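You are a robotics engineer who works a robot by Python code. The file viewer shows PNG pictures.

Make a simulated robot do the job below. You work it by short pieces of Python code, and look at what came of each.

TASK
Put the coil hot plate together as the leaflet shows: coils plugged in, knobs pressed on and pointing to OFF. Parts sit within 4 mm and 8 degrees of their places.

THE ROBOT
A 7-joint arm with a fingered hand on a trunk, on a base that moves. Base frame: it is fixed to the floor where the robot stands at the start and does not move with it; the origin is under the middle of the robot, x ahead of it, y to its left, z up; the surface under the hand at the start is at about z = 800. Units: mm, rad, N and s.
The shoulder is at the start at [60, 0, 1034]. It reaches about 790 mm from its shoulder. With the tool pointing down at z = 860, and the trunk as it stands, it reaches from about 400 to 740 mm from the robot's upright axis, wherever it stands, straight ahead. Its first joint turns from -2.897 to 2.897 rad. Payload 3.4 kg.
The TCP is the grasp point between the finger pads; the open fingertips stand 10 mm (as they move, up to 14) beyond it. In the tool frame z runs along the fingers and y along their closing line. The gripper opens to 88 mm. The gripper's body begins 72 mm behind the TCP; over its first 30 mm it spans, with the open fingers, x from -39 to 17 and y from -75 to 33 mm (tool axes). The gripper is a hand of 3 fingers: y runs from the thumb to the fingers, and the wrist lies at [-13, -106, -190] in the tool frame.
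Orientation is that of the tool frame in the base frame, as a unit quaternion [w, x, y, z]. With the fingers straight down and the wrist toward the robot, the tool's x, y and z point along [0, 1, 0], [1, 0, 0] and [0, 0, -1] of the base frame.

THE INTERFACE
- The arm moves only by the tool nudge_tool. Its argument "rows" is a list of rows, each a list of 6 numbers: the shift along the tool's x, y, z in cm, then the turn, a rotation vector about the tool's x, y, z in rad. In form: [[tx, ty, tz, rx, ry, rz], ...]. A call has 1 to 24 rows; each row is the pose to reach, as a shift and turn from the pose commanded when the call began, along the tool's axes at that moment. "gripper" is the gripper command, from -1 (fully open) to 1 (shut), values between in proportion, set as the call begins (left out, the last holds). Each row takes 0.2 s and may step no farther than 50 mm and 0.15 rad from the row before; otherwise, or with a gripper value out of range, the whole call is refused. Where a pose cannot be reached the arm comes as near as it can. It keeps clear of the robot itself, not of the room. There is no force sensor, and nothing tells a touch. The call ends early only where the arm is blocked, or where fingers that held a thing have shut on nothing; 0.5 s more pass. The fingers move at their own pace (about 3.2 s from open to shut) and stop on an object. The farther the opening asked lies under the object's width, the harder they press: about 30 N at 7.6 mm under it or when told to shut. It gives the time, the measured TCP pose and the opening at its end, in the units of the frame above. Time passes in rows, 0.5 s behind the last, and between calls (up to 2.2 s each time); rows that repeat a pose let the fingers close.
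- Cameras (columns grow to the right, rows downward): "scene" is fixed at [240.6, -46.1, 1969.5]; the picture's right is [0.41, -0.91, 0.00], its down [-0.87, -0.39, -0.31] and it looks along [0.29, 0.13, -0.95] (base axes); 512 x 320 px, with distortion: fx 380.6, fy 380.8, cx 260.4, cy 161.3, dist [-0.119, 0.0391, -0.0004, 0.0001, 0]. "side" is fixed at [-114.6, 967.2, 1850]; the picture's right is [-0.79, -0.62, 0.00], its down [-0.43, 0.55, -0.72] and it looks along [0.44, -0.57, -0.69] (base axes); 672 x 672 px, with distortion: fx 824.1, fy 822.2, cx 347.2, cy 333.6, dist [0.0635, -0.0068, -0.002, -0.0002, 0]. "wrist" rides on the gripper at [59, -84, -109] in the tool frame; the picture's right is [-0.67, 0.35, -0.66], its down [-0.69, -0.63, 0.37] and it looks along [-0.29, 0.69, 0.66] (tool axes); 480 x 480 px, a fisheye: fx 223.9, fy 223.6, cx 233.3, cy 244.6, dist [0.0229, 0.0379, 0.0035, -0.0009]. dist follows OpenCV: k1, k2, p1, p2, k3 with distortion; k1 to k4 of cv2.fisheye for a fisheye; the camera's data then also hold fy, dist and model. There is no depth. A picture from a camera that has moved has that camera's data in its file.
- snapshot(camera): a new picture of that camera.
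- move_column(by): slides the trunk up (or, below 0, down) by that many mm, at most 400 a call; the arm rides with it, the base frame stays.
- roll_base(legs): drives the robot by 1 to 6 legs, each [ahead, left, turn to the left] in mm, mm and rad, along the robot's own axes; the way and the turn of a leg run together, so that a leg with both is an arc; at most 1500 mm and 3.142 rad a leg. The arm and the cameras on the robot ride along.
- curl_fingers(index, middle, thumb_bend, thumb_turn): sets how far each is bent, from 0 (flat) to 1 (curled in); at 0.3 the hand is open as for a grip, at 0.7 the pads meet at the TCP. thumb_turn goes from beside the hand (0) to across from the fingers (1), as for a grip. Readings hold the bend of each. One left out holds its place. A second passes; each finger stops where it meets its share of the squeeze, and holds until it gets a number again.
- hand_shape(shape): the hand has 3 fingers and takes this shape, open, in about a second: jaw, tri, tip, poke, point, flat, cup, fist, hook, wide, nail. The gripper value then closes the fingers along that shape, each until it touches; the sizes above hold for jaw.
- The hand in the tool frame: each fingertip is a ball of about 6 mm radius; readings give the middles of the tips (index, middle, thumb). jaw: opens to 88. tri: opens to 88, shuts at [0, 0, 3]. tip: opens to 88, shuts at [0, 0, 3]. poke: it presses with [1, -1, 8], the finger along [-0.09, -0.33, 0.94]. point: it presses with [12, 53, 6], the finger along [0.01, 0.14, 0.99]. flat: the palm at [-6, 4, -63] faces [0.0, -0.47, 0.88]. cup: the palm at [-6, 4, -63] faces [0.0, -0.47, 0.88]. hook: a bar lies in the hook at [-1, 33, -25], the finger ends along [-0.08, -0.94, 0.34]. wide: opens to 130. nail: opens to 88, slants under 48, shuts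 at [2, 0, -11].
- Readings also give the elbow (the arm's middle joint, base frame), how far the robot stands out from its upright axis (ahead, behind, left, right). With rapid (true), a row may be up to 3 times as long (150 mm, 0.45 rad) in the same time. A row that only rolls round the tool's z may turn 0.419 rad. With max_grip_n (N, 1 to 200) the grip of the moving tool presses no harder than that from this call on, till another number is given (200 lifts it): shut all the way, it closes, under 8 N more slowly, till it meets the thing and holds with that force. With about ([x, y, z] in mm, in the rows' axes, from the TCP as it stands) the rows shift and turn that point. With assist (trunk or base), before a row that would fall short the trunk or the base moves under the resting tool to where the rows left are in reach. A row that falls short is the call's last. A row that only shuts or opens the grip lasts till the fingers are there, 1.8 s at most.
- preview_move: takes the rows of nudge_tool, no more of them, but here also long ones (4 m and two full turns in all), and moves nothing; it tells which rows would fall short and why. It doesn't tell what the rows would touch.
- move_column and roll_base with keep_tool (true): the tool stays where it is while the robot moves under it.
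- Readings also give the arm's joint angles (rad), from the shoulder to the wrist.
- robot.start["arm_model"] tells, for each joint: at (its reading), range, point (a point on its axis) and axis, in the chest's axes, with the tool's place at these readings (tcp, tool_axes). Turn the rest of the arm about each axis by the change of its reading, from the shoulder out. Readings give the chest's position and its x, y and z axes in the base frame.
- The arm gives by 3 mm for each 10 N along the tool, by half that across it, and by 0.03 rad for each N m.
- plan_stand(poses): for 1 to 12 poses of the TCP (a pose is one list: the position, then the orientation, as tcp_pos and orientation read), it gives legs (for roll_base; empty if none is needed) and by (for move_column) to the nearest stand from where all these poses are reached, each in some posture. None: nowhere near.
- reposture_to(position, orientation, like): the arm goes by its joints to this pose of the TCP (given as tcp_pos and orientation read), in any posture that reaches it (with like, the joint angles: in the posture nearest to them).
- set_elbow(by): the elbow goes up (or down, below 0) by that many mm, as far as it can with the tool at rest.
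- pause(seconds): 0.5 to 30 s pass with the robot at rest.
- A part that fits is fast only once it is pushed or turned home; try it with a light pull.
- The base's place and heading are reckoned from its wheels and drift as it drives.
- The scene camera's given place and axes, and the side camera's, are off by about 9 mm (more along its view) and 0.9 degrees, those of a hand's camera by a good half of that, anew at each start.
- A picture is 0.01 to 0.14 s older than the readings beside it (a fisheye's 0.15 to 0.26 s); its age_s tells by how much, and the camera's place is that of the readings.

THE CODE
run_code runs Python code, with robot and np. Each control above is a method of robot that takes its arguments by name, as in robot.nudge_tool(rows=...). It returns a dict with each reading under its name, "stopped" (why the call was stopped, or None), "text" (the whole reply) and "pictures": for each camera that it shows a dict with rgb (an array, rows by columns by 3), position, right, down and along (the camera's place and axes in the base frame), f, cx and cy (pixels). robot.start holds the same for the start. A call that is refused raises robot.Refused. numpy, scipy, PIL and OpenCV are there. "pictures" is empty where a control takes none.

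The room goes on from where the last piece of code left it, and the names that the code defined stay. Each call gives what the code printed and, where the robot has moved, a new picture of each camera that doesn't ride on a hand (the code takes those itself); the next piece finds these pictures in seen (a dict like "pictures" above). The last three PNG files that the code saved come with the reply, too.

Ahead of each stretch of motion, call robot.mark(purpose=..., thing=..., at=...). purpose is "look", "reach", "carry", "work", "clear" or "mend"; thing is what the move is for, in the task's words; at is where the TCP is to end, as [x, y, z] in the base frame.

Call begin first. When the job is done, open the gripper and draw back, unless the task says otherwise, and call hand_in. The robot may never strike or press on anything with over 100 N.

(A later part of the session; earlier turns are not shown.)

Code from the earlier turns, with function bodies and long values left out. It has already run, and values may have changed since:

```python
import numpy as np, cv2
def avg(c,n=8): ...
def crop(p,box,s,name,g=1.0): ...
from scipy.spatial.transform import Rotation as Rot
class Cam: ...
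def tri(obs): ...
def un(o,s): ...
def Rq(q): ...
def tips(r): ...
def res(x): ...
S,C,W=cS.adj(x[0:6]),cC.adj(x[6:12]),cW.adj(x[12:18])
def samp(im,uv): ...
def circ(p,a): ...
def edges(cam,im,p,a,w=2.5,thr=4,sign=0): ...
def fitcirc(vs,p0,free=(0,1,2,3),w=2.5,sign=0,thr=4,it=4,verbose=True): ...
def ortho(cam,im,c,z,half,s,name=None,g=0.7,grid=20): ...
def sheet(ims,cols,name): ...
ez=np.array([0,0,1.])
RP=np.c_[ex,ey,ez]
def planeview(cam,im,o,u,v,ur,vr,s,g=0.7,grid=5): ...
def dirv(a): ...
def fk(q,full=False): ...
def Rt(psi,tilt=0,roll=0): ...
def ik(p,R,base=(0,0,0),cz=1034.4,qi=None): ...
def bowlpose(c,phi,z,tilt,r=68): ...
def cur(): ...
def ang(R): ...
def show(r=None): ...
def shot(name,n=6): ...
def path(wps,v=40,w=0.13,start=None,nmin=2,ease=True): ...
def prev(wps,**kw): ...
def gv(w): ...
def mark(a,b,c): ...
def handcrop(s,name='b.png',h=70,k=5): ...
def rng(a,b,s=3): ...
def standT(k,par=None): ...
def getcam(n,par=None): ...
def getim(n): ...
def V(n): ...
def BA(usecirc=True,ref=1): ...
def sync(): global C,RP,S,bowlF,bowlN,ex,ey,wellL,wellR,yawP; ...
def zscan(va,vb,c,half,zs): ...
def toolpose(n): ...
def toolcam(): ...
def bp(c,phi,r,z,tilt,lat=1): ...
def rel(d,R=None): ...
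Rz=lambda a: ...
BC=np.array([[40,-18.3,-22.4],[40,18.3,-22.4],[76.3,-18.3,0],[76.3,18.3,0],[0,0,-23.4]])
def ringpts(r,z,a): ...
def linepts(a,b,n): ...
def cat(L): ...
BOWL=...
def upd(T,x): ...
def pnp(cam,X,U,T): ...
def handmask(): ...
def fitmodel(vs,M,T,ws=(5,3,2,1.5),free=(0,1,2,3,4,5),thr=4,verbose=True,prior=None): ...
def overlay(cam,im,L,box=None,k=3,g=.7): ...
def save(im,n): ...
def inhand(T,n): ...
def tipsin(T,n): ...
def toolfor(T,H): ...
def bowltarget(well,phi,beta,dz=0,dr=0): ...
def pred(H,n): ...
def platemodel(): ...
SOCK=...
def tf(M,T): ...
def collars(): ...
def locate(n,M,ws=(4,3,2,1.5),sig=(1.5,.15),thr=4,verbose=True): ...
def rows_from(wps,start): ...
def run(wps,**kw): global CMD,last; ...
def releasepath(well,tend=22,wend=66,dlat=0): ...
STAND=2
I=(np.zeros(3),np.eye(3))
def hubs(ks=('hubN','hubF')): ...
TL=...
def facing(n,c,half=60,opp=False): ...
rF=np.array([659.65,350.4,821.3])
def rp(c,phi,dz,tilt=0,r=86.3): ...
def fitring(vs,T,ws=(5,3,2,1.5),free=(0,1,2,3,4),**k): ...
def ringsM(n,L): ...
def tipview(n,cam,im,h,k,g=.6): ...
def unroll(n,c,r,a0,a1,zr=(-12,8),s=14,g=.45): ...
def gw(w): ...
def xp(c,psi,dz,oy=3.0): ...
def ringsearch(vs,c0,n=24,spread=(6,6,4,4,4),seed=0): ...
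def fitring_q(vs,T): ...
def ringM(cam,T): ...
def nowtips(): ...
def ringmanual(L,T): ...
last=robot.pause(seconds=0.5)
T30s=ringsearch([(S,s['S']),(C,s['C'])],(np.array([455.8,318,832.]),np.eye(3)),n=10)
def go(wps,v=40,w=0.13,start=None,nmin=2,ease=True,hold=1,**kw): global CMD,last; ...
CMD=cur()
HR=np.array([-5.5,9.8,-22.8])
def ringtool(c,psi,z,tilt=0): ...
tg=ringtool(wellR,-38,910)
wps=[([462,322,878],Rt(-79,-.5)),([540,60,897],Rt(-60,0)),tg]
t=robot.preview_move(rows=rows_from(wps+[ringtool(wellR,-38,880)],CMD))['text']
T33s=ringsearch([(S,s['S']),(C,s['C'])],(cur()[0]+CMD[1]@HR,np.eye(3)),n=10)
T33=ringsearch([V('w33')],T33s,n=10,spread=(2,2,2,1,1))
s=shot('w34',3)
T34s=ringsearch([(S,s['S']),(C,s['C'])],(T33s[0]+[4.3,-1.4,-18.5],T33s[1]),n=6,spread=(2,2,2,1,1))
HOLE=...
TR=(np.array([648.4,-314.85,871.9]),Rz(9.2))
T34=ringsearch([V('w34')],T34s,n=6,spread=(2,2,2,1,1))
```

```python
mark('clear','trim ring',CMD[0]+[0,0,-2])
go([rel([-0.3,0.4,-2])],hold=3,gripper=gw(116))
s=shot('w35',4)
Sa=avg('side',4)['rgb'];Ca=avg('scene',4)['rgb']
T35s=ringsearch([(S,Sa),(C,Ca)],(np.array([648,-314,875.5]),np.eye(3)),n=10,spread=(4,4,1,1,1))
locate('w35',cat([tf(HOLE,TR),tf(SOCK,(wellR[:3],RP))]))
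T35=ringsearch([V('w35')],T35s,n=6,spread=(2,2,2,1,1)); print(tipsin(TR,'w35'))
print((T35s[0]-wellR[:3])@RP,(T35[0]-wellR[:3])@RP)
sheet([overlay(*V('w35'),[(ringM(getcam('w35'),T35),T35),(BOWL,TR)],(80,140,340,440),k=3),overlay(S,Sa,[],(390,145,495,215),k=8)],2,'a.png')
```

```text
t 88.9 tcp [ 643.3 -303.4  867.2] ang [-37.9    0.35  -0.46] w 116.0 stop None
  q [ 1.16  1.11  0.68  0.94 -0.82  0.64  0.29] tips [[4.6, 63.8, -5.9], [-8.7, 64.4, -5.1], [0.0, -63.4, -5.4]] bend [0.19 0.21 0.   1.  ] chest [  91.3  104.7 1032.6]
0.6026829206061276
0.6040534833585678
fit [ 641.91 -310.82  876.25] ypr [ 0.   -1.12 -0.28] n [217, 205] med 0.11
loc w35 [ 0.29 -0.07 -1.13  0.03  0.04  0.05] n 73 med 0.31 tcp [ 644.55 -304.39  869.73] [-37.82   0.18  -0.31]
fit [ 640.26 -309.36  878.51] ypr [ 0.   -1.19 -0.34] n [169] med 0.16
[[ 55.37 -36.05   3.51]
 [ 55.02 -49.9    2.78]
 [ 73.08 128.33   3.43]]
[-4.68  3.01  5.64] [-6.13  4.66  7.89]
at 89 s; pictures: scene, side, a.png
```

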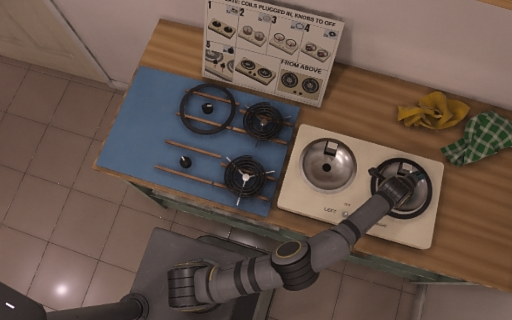

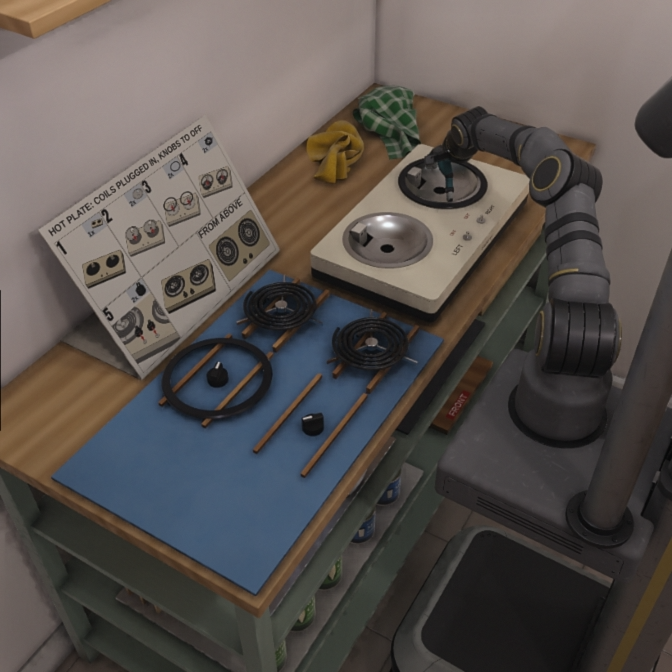

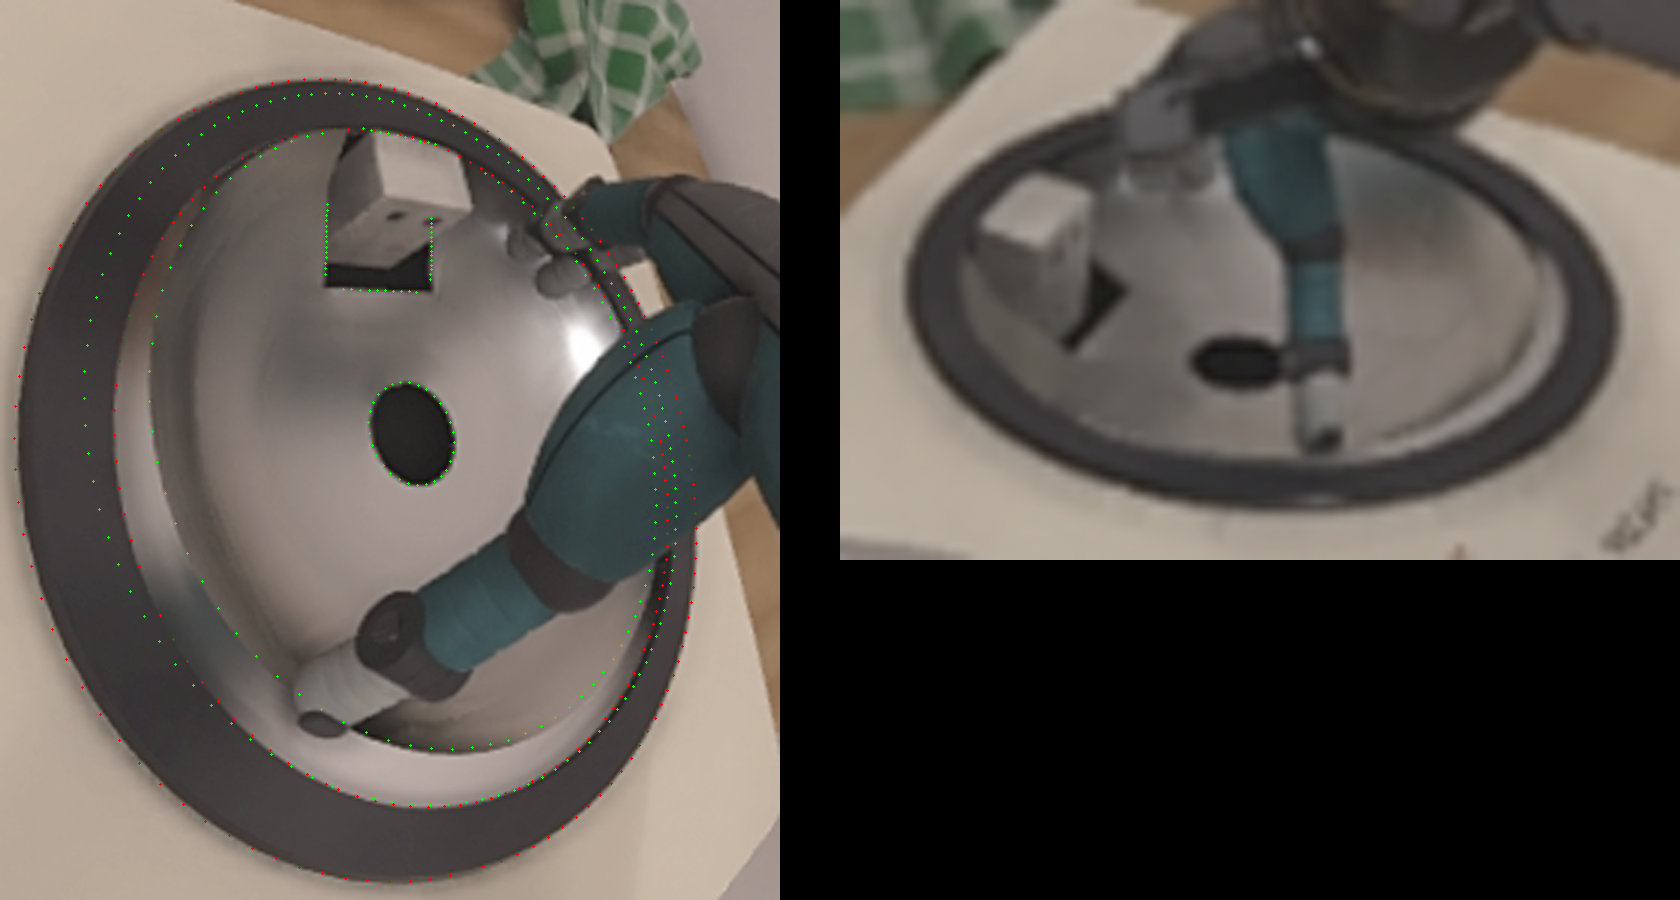

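```python
cT=np.array([648.1,-314.5,871.9])
p,R=toolpose('w35'); p=(p+np.array(last['tcp_pos'])+[0.87,-0.4,0])/2; CMD=(p,R)
fm=np.array(last['fingertips'])[:2].mean(0)
def pushpose(c,a,r,z): return c+r*dirv(a)+z*ez-R@fm,R
wps=[pushpose(cT,-33,61,5.2),pushpose(cT,-33,71.2,5.2)]
mark('work','trim ring',wps[-1][0])
go(wps,v=4,hold=2)
s=shot('w36',4)
Sa=avg('side',4)['rgb'];Ca=avg('scene',4)['rgb']
T36s=ringsearch([(S,Sa),(C,Ca)],(np.array([648,-314,875.5]),np.eye(3)),n=10,spread=(4,4,1,1,1))
locate('w36',cat([tf(HOLE,TR),tf(SOCK,(wellR[:3],RP))]))
T36=ringsearch([V('w36')],T36s,n=6,spread=(2,2,2,1,1)); print(tipsin(TR,'w36'))
print((T36s[0]-wellR[:3])@RP,(T36[0]-wellR[:3])@RP)
sheet([overlay(*V('w36'),[(ringM(getcam('w36'),T36),T36),(BOWL,TR)],(70,150,340,460),k=3),overlay(S,Sa,[],(390,145,495,215),k=8)],2,'a.png')
```

```text
t 90.6 tcp [ 658.4 -312.8  873.1] ang [-38.05  -0.    -0.26] w 117.8 stop None
  q [ 1.1   1.2   0.7   0.75 -0.8   0.72  0.22] tips [[4.6, 63.8, -5.9], [-10.1, 63.1, -5.1], [-0.1, -63.4, -6.6]] bend [0.19 0.21 0.   1.  ] chest [  91.2  104.8 1032.6]
0.6030239025378987
0.6037369011592804
fit [ 649.27 -314.81  874.99] ypr [-0.   -0.07  0.05] n [222, 189] med 0.18
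loc w36 [-0.4  -0.9  -1.13  0.05 -0.01 -0.05] n 85 med 0.31 tcp [ 658.67 -313.32  873.42] [-37.78  -0.08  -0.38]
fit [ 647.83 -313.62  877.02] ypr [-0.   -0.14  0.08] n [168] med 0.15
[[ 72.   -37.27   7.48]
 [ 70.32 -49.07   6.78]
 [ 56.72 125.47   8.03]]
[ 2.12 -1.88  4.37] [ 0.85 -0.52  6.4 ]
at 91 s; pictures: scene, side, a.png
```

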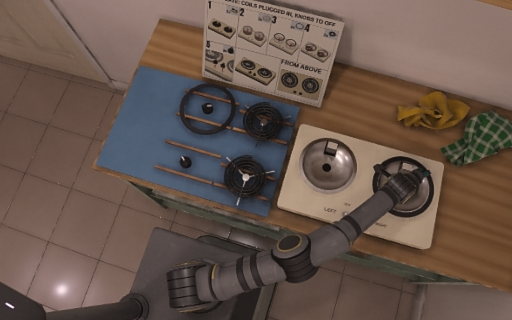

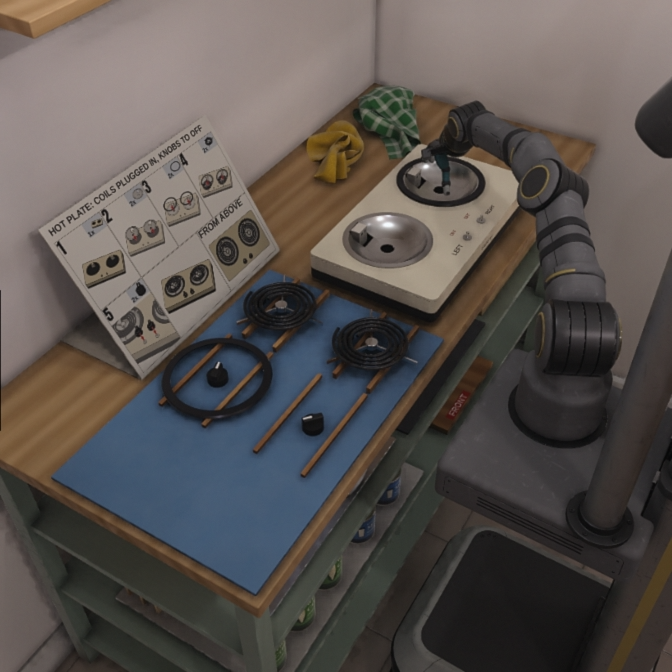

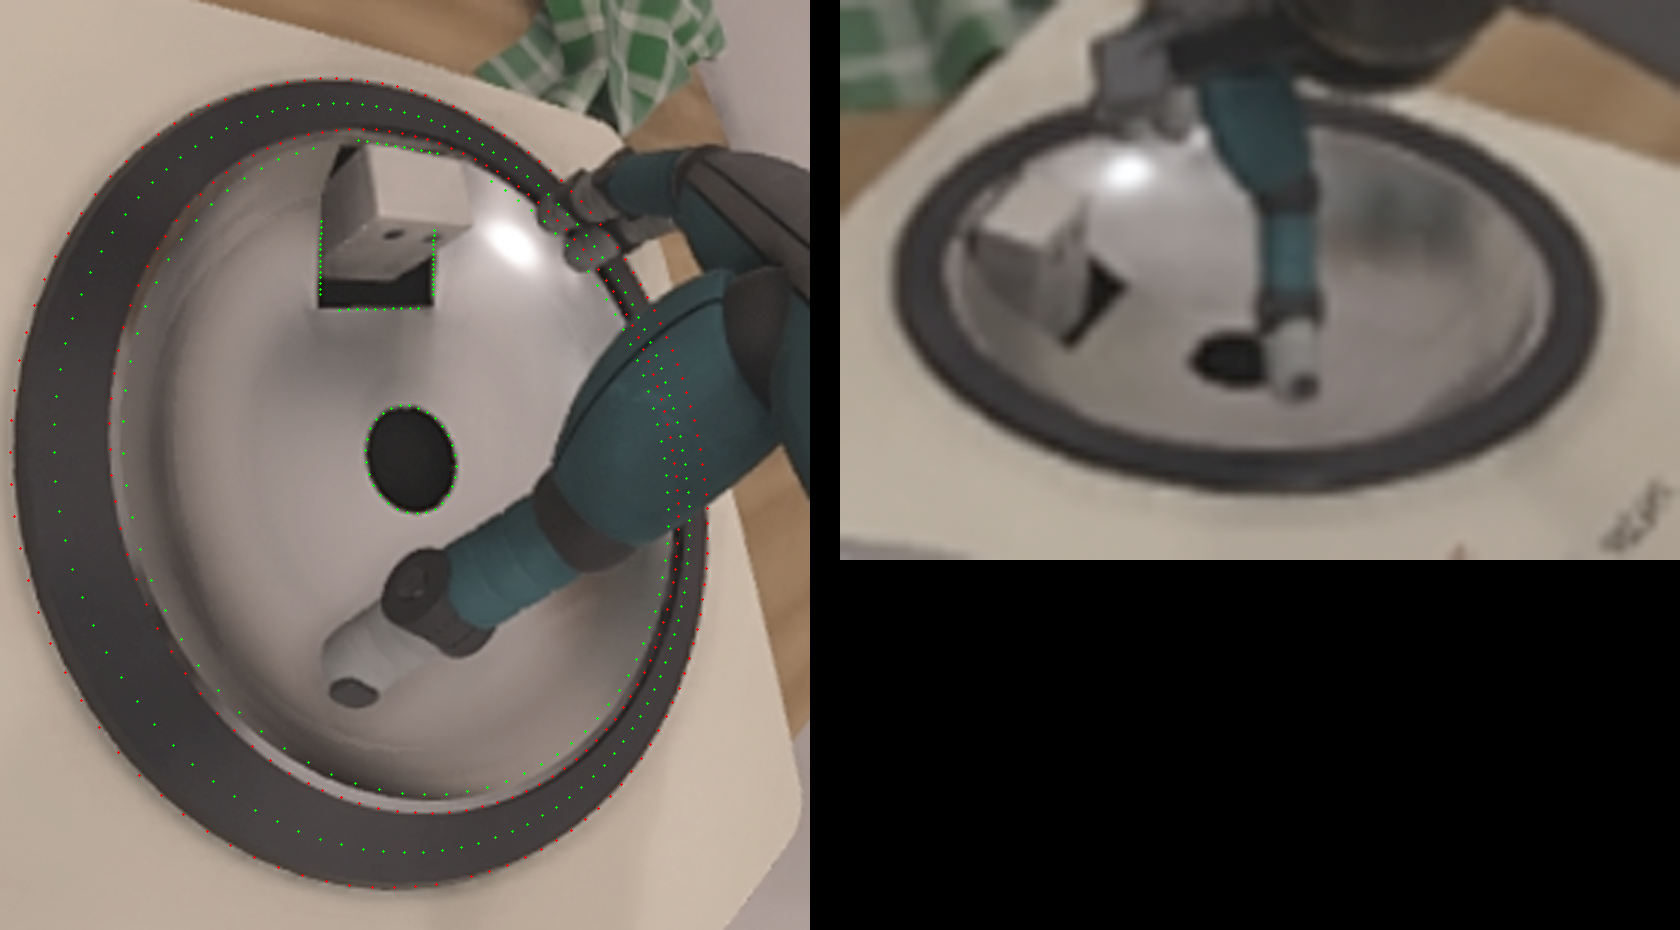

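```python
c2=np.array([646.4,-313.3,871.9])
p,R=toolpose('w36'); CMD=(p-[0,0,.8],R); fm=np.array(last['fingertips'])[2]
wps=[pushpose(c2,148,64,5.2),pushpose(c2,148,71.7,5.0)]
mark('work','trim ring',wps[-1][0])
go(wps,v=5,hold=2)
def checkring(n,well,TB):
    s=shot(n,4); Sa=avg('side',4)['rgb'];Ca=avg('scene',4)['rgb']
    Ts=ringsearch([(S,Sa),(C,Ca)],(well[:3]+[0,0,4.5],np.eye(3)),n=10,spread=(4,4,1,1,1))
    Tb=fitmodel([(S,Sa),(C,Ca)],HOLE,TB,ws=(2,1.5),free=(0,1))
    Tw=fitring([V(n)],(np.r_[Ts[0][:2],well[2]+4.4],np.eye(3)),free=(0,1)); Tbw=fitmodel([V(n)],HOLE,TB,free=(0,1,5)); Tk=fitmodel([V(n)],SOCK,(well[:3],RP),free=(0,1))
    print('ring fixed',(Ts[0]-well[:3])@RP,'bowl fixed',(Tb[0]-well[:3])@RP); print('wrist: ring',(Tw[0]-well[:3])@RP,'bowl',(Tbw[0]-well[:3])@RP,'sock',(Tk[0]-well[:3])@RP,tipsin(Ts,n))
    sheet([overlay(*V(n),[(ringM(getcam(n),Tw),Tw),(HOLE,Tbw),(SOCK,Tk)],(70,140,350,460),k=3),overlay(S,Sa,[],(335,145,495,275),k=5)],2,'a.png'); return Ts,Tb
T37s,Tb=checkring('w37',wellR,TR)
```

```text
t 92.8 tcp [ 633.9 -313.1  870.5] ang [-38.05   0.25  -0.26] w 115.2 stop None
  q [ 1.19  1.1   0.68  0.95 -0.8   0.64  0.26] tips [[4.6, 63.8, -5.9], [-8.7, 63.9, -4.8], [0.8, -65.3, -6.7]] bend [0.19 0.21 0.   1.  ] chest [  91.3  104.7 1032.6]
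0.6028461220313818
0.6042497086127999
fit [ 647.02 -313.77  874.8 ] ypr [ 0.   -0.17  0.02] n [226, 210] med 0.19
fit [ 646.5  -312.75  871.9 ] ypr [9.2 0.  0. ] n [56, 40] med 0.11
fit [ 646.95 -314.43  875.02] ypr [0. 0. 0.] n [154] med 0.34
fit [ 645.47 -314.6   871.9 ] ypr [10.37  0.    0.  ] n [43] med 0.19
fit [ 646.28 -314.47  870.62] ypr [7.24 0.   0.  ] n [40] med 0.4
ring fixed [ 0.03 -0.56  4.19] bowl fixed [-0.37  0.52  1.28]
wrist: ring [-0.13 -1.21  4.4 ] bowl [-1.62 -1.19  1.28] sock [-0.8  -1.17  0.  ] [[ 55.58 -41.12   0.82]
 [ 57.95 -54.37  -0.17]
 [ 73.92 147.35   2.19]]
at 93 s; pictures: scene, side, a.png
```

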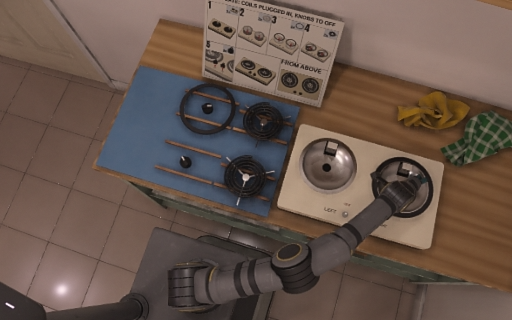

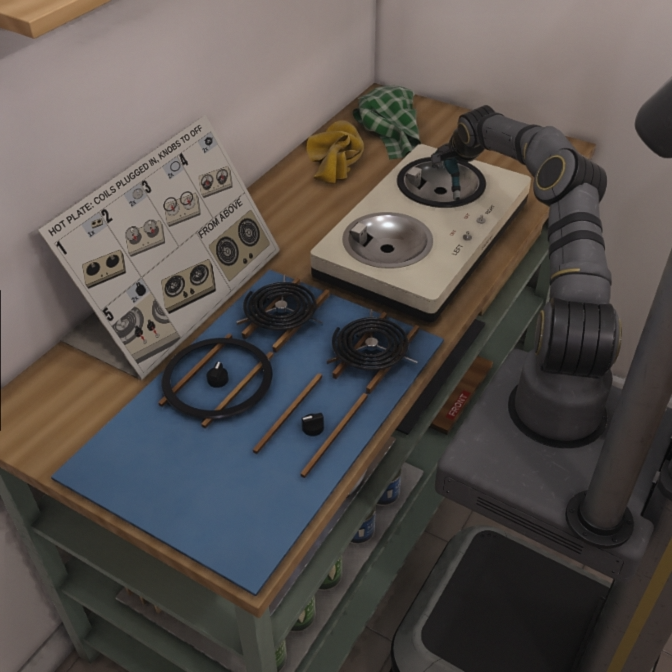

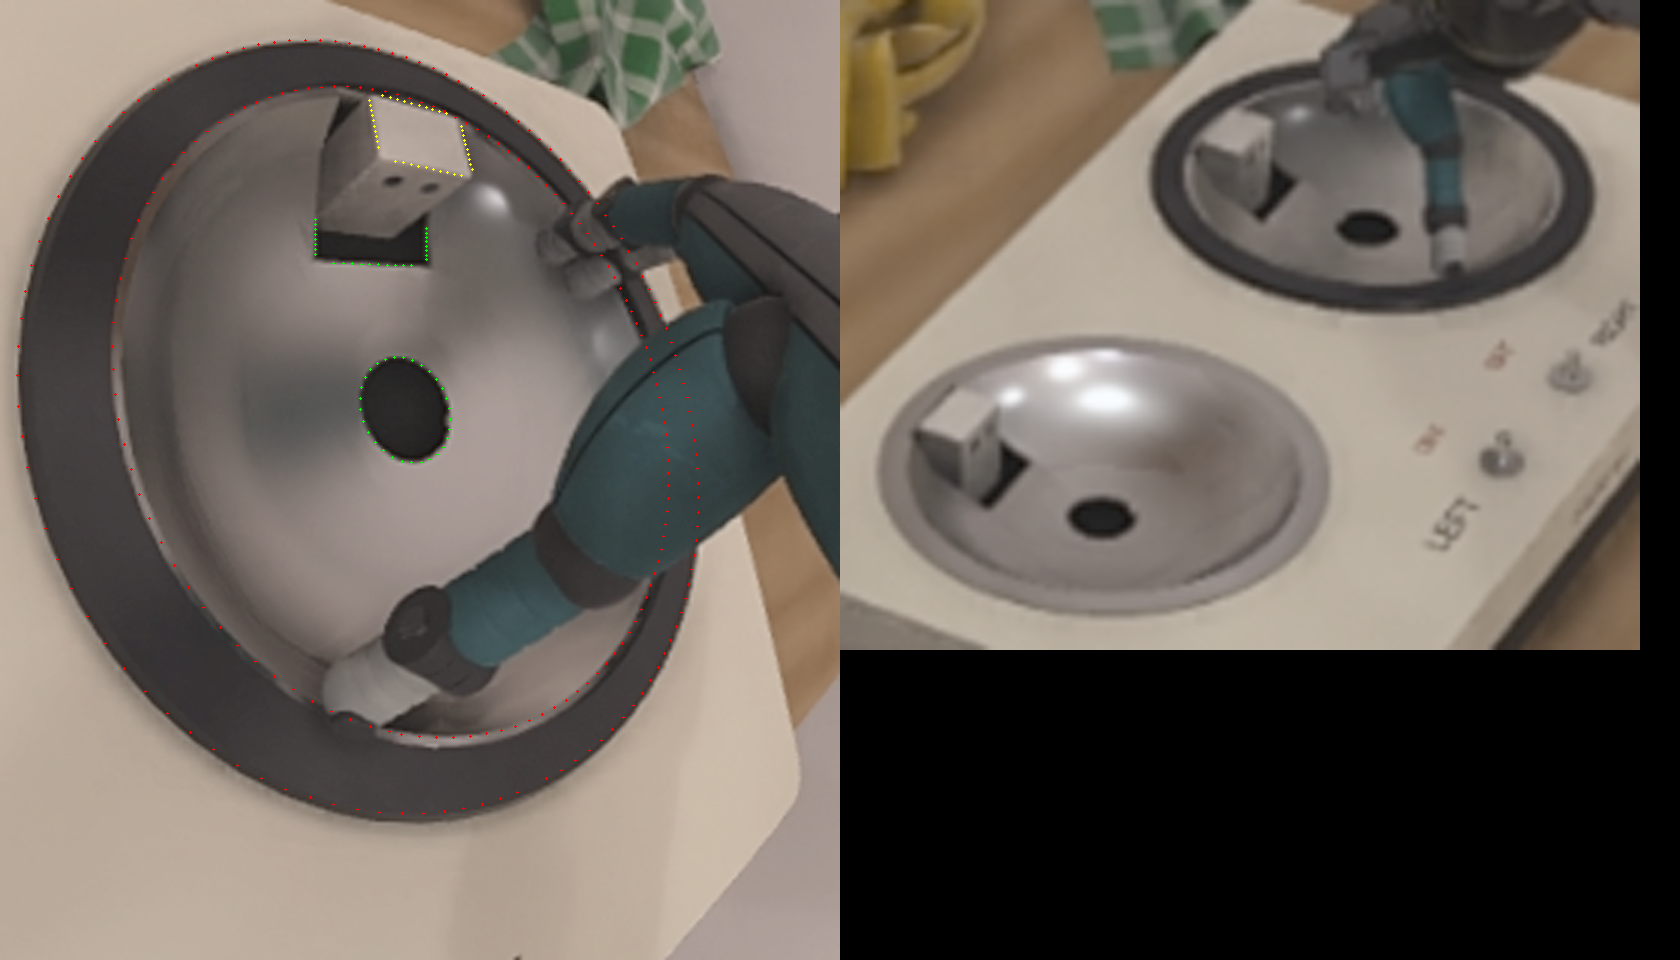

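```python
TR=(np.array([646.3,-313.0,871.9]),Rz(10.3))
CMD=(cur()[0]+[.87,-.4,0],cur()[1])
tg=xp(rF,80,38,1)
wps=[rel([4,-2.5,6]),rel([-5,12,50],Rt(-33)),([630,150,930],Rt(45)),tg]
t=robot.preview_move(rows=rows_from(wps+[xp(rF,80,0,3)],CMD))['text']; print(t)
mark('reach','trim ring',xp(rF,80,0,3)[0])
rows=rows_from([rel([2.5,-1.5,1]),rel([4,-2.5,10])],CMD); st_=rel([4,-2.5,10])
def poses(wps,start,**k):
    p0,R0=start; return [(p0+R0@np.array(r[:3])*10,R0@Rot.from_rotvec(r[3:]).as_matrix()) for r in path(wps,start=start,**k)]
PS=[rel([2.5,-1.5,1]),st_]+poses(wps[1:],st_,v=42); PS.append(PS[-1]); print(len(PS))
run(PS,gripper=gw(120))
s=shot('w38',4)
T38s=fitring([(S,s['S']),(C,s['C'])],(rF,np.eye(3)),free=(0,1,2))
T38=fitring([V('w38')],(rF,np.eye(3)),free=(0,1),ws=(8,5,3,2,1.5)); print(tipsin(T38,'w38'),inhand(T38,'w38')[0])
save(overlay(*V('w38'),[(ringM(getcam('w38'),T38),T38)],k=2),'a.png')
```

```text
every row is in reach
fingertips at the last pose, as now bent (base frame): [[663.0, 412.0, 810.0], [677.0, 409.0, 809.0], [646.0, 284.0, 809.0]]
22
t 98.3 tcp [655.9 349.5 841.7] ang [80.13 -1.17 -0.24] w 120.4 stop None
  q [ 0.48  1.35  1.26  1.18 -0.75  0.88 -0.87] tips [[5.3, 66.3, -7.8], [-9.3, 66.5, -6.6], [-0.1, -67.2, -8.8]] bend [0.18 0.19 0.   1.  ] chest [  92.7  104.4 1033.6]
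fit [658.7  351.19 822.88] ypr [0. 0. 0.] n [171, 183] med 0.2
fit [660.24 350.12 821.3 ] ypr [0. 0. 0.] n [119] med 0.55
[[  66.09   87.98   31.21]
 [  65.92   75.28   30.11]
 [  68.12 -103.05   29.09]] [-3.61  0.12 21.91]
at 98 s; pictures: scene, side, a.png
```

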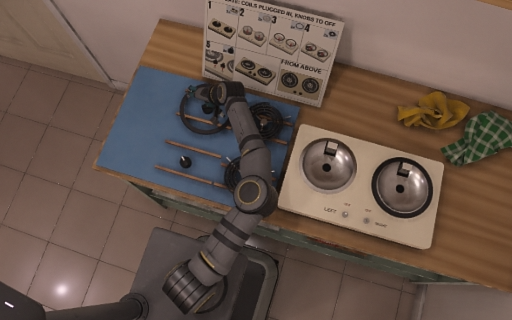

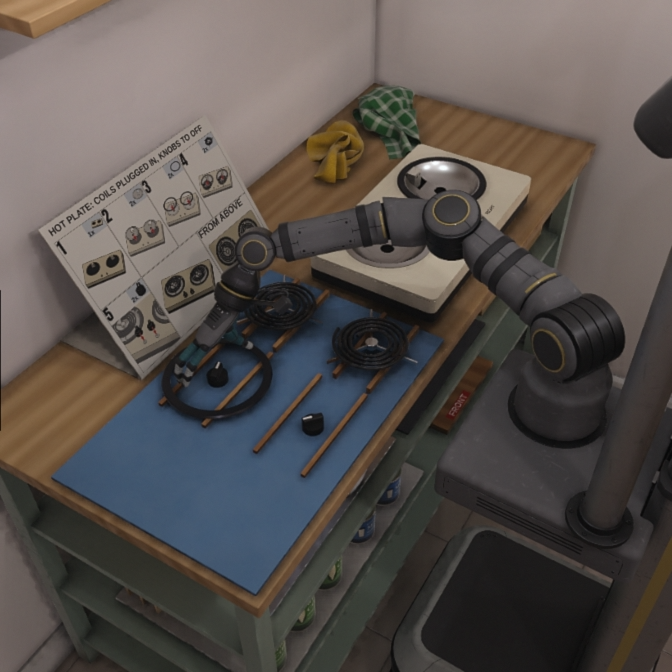

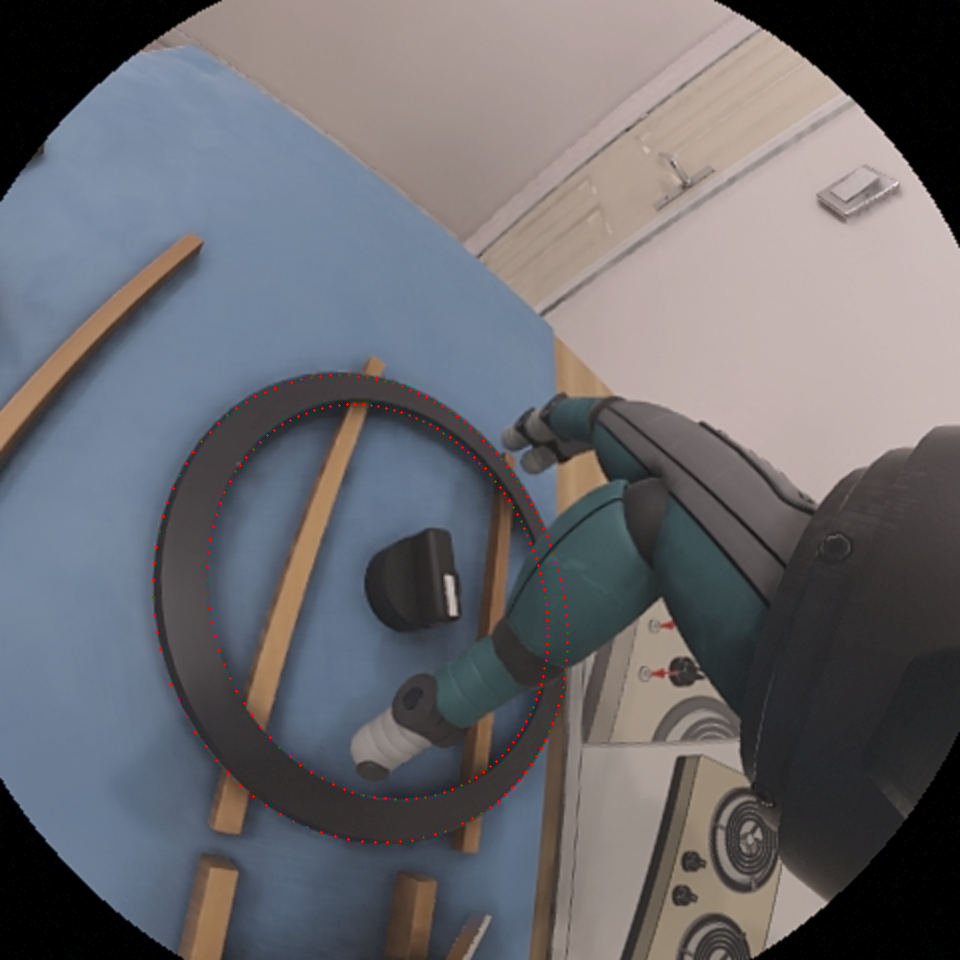

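```python
def resync(w=.6):
    global CMD
    Rs,ts=standT(STAND); p=Rs@cur()[0]+ts
    CMD=(w*p+(1-w)*CMD[0],CMD[1]@Rot.from_rotvec(w*Rot.from_matrix(CMD[1].T@Rs@cur()[1]).as_rotvec()).as_matrix())
resync()
def xp(c,psi,dz,oy=3.0):
    R=Rt(psi,-0.8); return np.array(c[:3])+dz*ez-R@[-4.6,oy,-16.2],R
go([xp(rF,80,2.7,1)],v=12,hold=0)
go([xp(rF,80,-1.3,2.5)],v=2,nmin=2,ease=False,gripper=-1,hold=0)
last=robot.curl_fingers(middle=0.07); show()
mark('carry','trim ring',ringtool(wellL,62,888)[0])
go([rel([0,0,14])],v=4,hold=1)
s=shot('w39',3)
T39s=ringsearch([(S,s['S']),(C,s['C'])],(CMD[0]+CMD[1]@[-5,7,-21],np.eye(3)),n=14)
T39=ringsearch([V('w39')],T39s,n=10,spread=(2,2,2,1,1)); print(tipsin(T39,'w39'),inhand(T39,'w39')[0])
sheet([overlay(*V('w39'),[(ringM(getcam('w39'),T39),T39)],(70,130,340,450),k=3),overlay(S,s['S'],[(ringM(S,T39s),T39s)],(145,310,285,430),k=6)],2,'a.png')
```

```text
t 99.5 tcp [655.1 351.  808.6] ang [79.9  -0.59 -0.18] w 120.4 stop None
  q [ 0.46  1.43  1.25  1.16 -0.8   0.84 -0.88] tips [[5.3, 66.3, -7.8], [-9.3, 66.5, -6.6], [-0.1, -67.2, -8.8]] bend [0.18 0.19 0.   1.  ] chest [  91.4  103.4 1034.5]
t 100.4 tcp [657.2 349.3 805.2] ang [79.9  -0.59 -0.18] w 129.2 stop None
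  q [ 0.46  1.44  1.24  1.16 -0.81  0.84 -0.88] tips [[5.6, 71.5, -11.8], [-9.3, 71.2, -10.8], [0.0, -71.9, -13.7]] bend [0.13 0.15 0.   1.  ] chest [  91.4  103.4 1034.5]
t 101.8 tcp [655.9 350.7 801.8] ang [80.02 -0.94 -0.26] w 126.1 stop None
  q [ 0.47  1.44  1.24  1.17 -0.8   0.83 -0.88] tips [[5.6, 71.5, -11.8], [-7.5, 89.4, -17.6], [-0.5, -70.7, -12.5]] bend [0.13 0.   0.   1.  ] chest [  91.5  103.5 1034.3]
t 103.1 tcp [655.7 349.1 816.4] ang [80.02 -0.71 -0.17] w 126.0 stop None
  q [ 0.47  1.41  1.25  1.18 -0.79  0.85 -0.87] tips [[5.6, 71.5, -11.8], [-8.9, 81.2, -9.6], [-0.3, -70.8, -13.1]] bend [0.13 0.07 0.   1.  ] chest [  91.4  103.4 1034.5]
fit [661.25 354.41 837.91] ypr [-0.1  -0.03 -1.78] n [190, 164] med 0.2
fit [662.53 352.9  837.13] ypr [-0.09  0.48 -1.83] n [165] med 0.15
[[  66.56   89.67   -5.18]
 [  75.5    77.48   -6.84]
 [  76.75 -103.77  -10.27]] [ -5.52   6.16 -19.86]
at 103 s; pictures: scene, side, a.png
```

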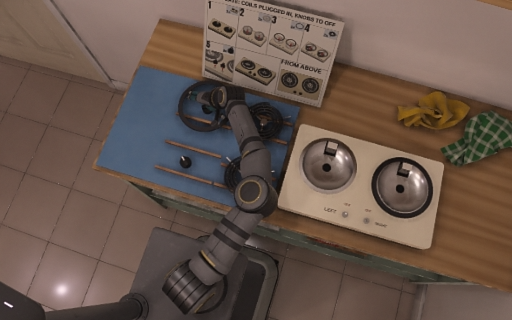

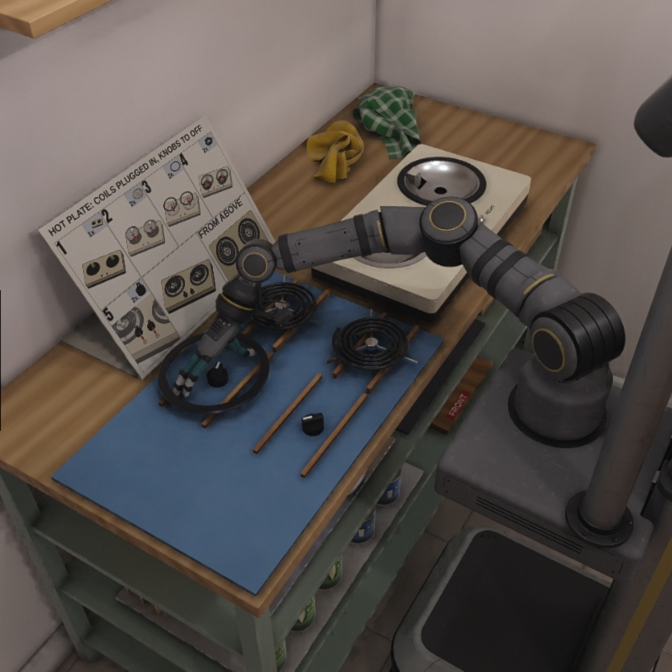

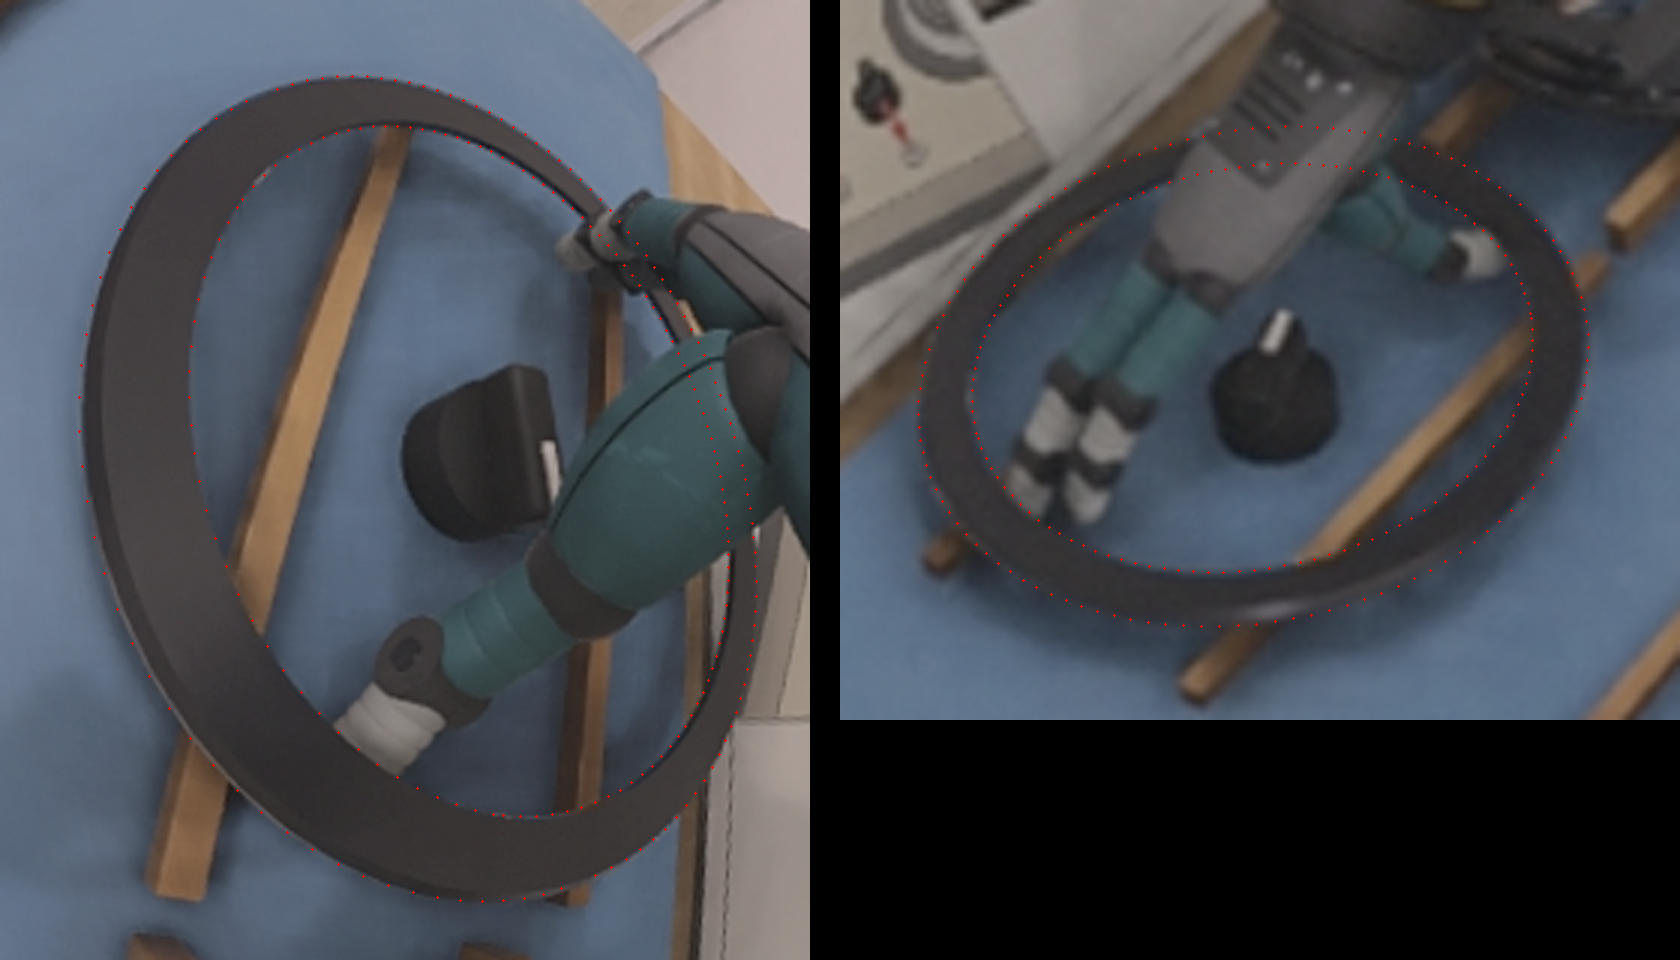

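```python
resync(); HR=np.array([-5.3,0.5,-20.3]); cL=np.array([617.6,-82.2])
tg=ringtool(cL,72,902)
wps=[rel([-3,-3,35]),([640,280,888],Rt(79,-.4)),([620,20,890],Rt(74,0)),tg]
print(len(path(wps,28,start=CMD)))
go(wps,v=28,hold=1)
s=shot('w40',3); handcrop(s,h=70,k=5)
T40s=ringsearch([(S,s['S']),(C,s['C'])],(cur()[0]+CMD[1]@[-5.3,6.3,-20.3],np.eye(3)),n=10)
locate('w40',cat([tf(HOLE,TL),tf(SOCK,(wellL[:3],RP)),hubs()]))
T40=ringsearch([V('w40')],T40s,n=10,spread=(2,2,2,1,1)); print(tipsin(T40,'w40'),inhand(T40,'w40')[0],tg[0])
save(overlay(*V('w40'),[(ringM(getcam('w40'),T40),T40),(HOLE,TL),(collars(),I),(hubs(),I)],k=2),'a.png')
```

```text
18
t 107.8 tcp [608.3 -82.7 882.2] ang [71.81 -0.23  0.04] w 126.0 stop None
  q [ 1.28  1.37  1.4   1.03 -0.67  1.43 -1.46] tips [[5.6, 71.5, -11.8], [-8.9, 81.2, -9.6], [-0.3, -70.8, -13.1]] bend [0.13 0.07 0.   1.  ] chest [  91.4  104.2 1032.8]
origin [321 157] scale 5
origin [284 121] scale 8.13953488372093
fit [616.98 -78.12 902.8 ] ypr [ 0.12  0.51 -2.36] n [210, 191] med 0.18
loc w40 [-1.76 -0.33 -0.89 -0.02  0.04  0.01] n 65 med 0.19 tcp [609.31 -82.94 883.08] [71.82 -0.03  0.02]
fit [616.53 -78.89 902.98] ypr [ 0.14  1.11 -2.4 ] n [174] med 0.2
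[[  66.64   81.29   -5.12]
 [  75.56   69.11   -6.79]
 [  76.69 -112.27  -10.38]] [ -5.59   6.11 -19.9 ] [612.4  -81.04 881.7 ]
at 108 s; pictures: scene, side, b.png, a.png
```

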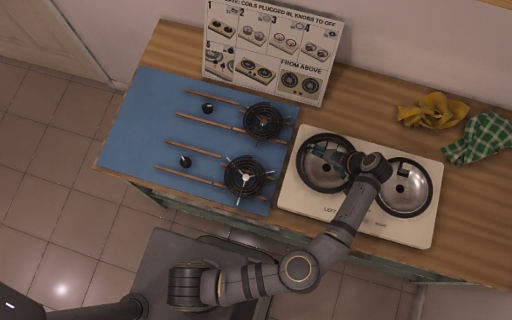

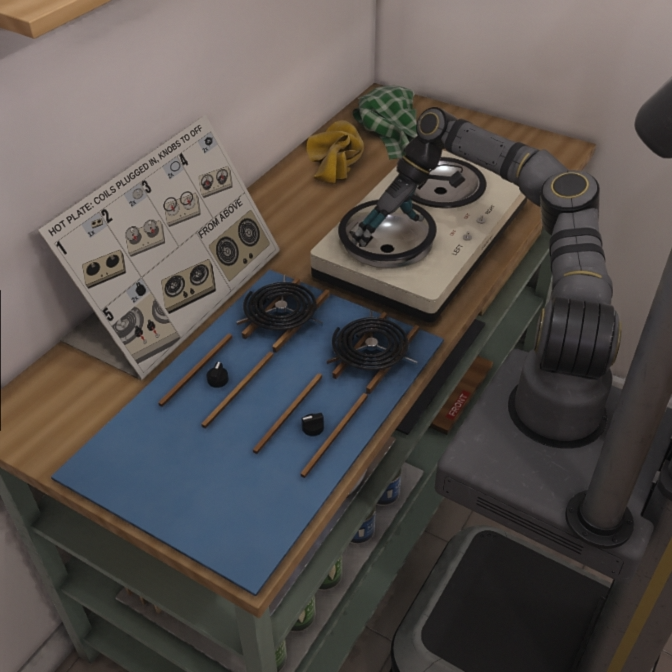

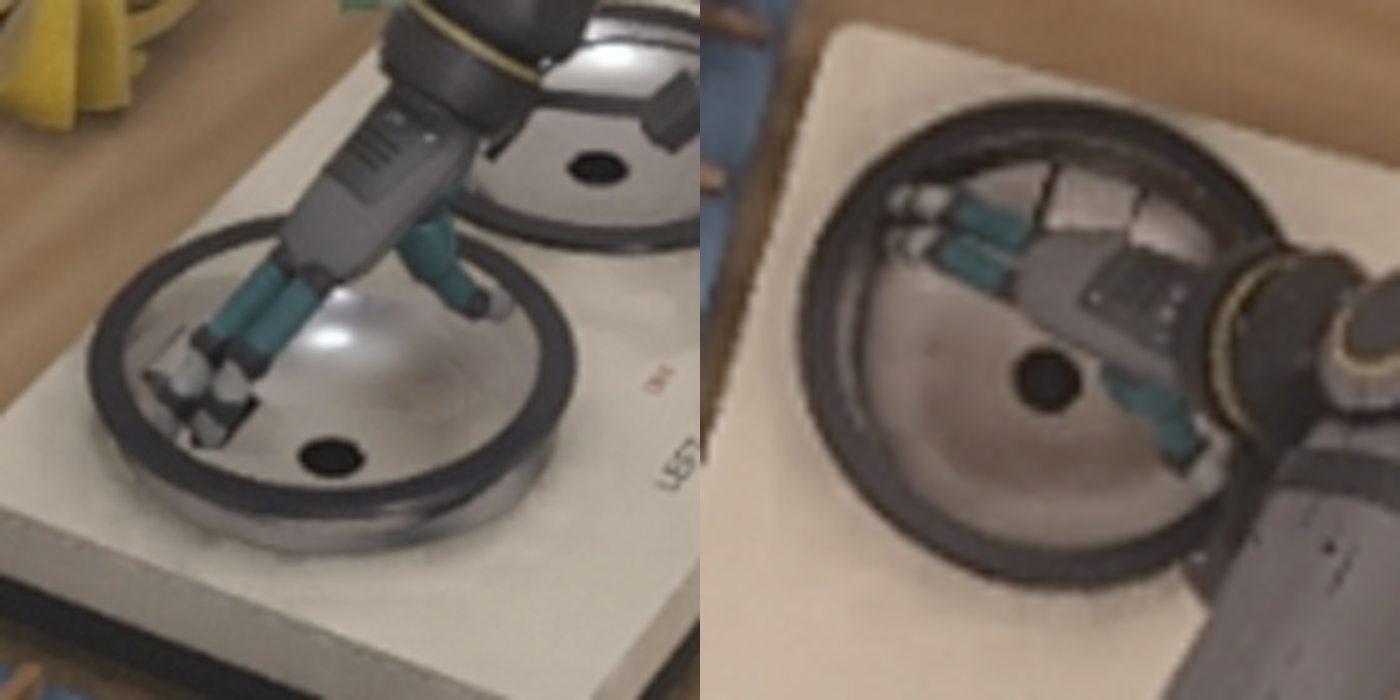

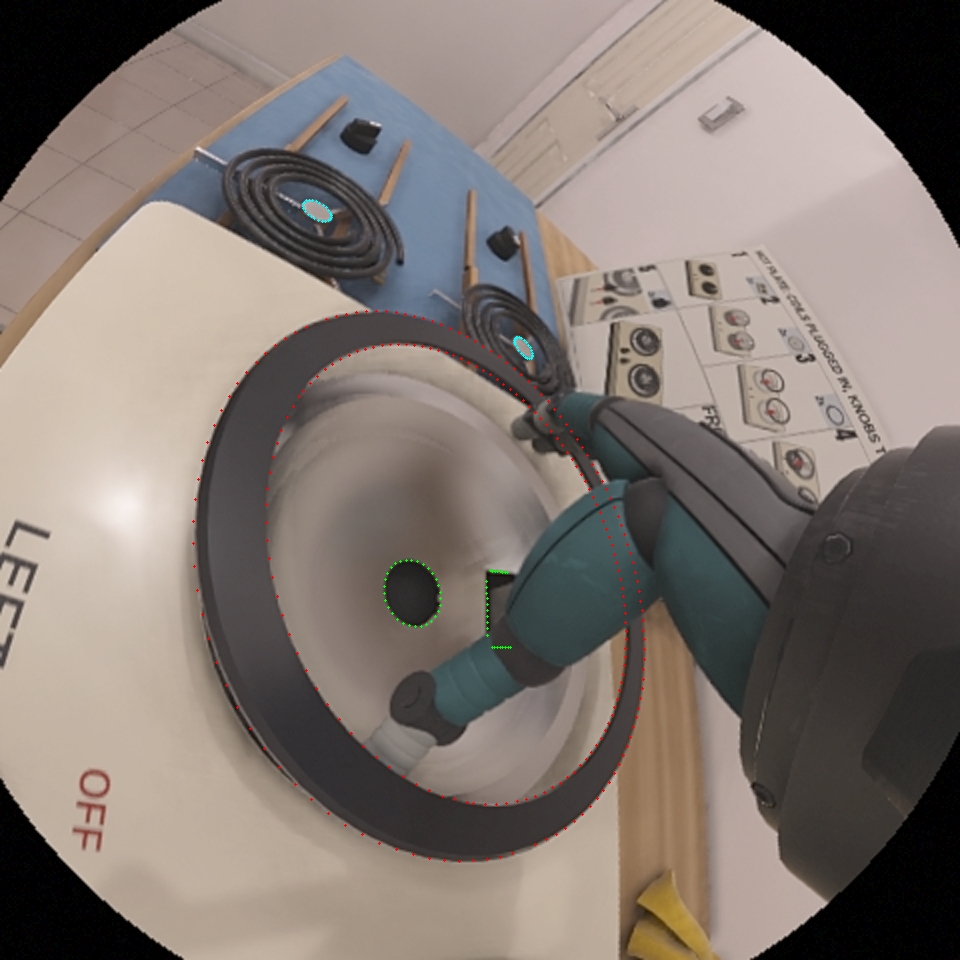

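```python
d=np.array([612.2,-81.0,868.8])-np.array([609.4,-82.7,882.8])
mark('carry','trim ring',CMD[0]+d)
go([rel(d*[.9,.9,.5]),rel(d)],v=5,hold=0)
mark('clear','trim ring',CMD[0])
go([rel([0,0,-.5])],hold=2,gripper=gw(116))
T41s,Tb=checkring('w41',wellL,TL)
```

```text
t 109.9 tcp [613.1 -80.3 867.5] ang [71.81 -0.23  0.04] w 126.0 stop None
  q [ 1.26  1.4   1.38  1.03 -0.68  1.41 -1.47] tips [[5.6, 71.5, -11.8], [-8.9, 81.2, -9.6], [0.2, -69.4, -13.2]] bend [0.13 0.07 0.   1.  ] chest [  91.4  104.2 1032.8]
t 111.8 tcp [613.4 -78.  865.5] ang [71.81 -0.23  0.04] w 116.4 stop None
  q [ 1.26  1.4   1.38  1.03 -0.68  1.4  -1.47] tips [[4.5, 63.9, -6.8], [-10.3, 64.6, -5.6], [-0.4, -64.0, -7.5]] bend [0.2  0.21 0.   1.  ] chest [  91.4  104.2 1032.8]
0.6028603734352335
0.6038513822883532
fit [621.9  -71.07 878.81] ypr [ 0.01  0.68 -1.57] n [205, 204] med 0.15
fit [617.58 -82.72 871.95] ypr [ 9.27 -0.3  -0.5 ] n [53, 41] med 0.29
fit [623.86 -69.67 875.06] ypr [0. 0. 0.] n [121] med 0.76
fit [618.48 -82.94 871.95] ypr [ 8.8 -0.3 -0.5] n [12] med 0.08
fit [617.5  -81.68 870.66] ypr [7.24 0.   0.  ] n [0] med 0.0
ring fixed [5.7  9.97 8.15] bowl fixed [-0.05 -1.05  1.3 ]
wrist: ring [ 7.82 11.11  4.4 ] bowl [ 0.81 -1.37  1.3 ] sock [0. 0. 0.] [[  54.29   81.71   -3.61]
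 [  54.52   66.06   -4.74]
 [  74.49 -111.49   -7.05]]
at 112 s; pictures: scene, side, a.png
```

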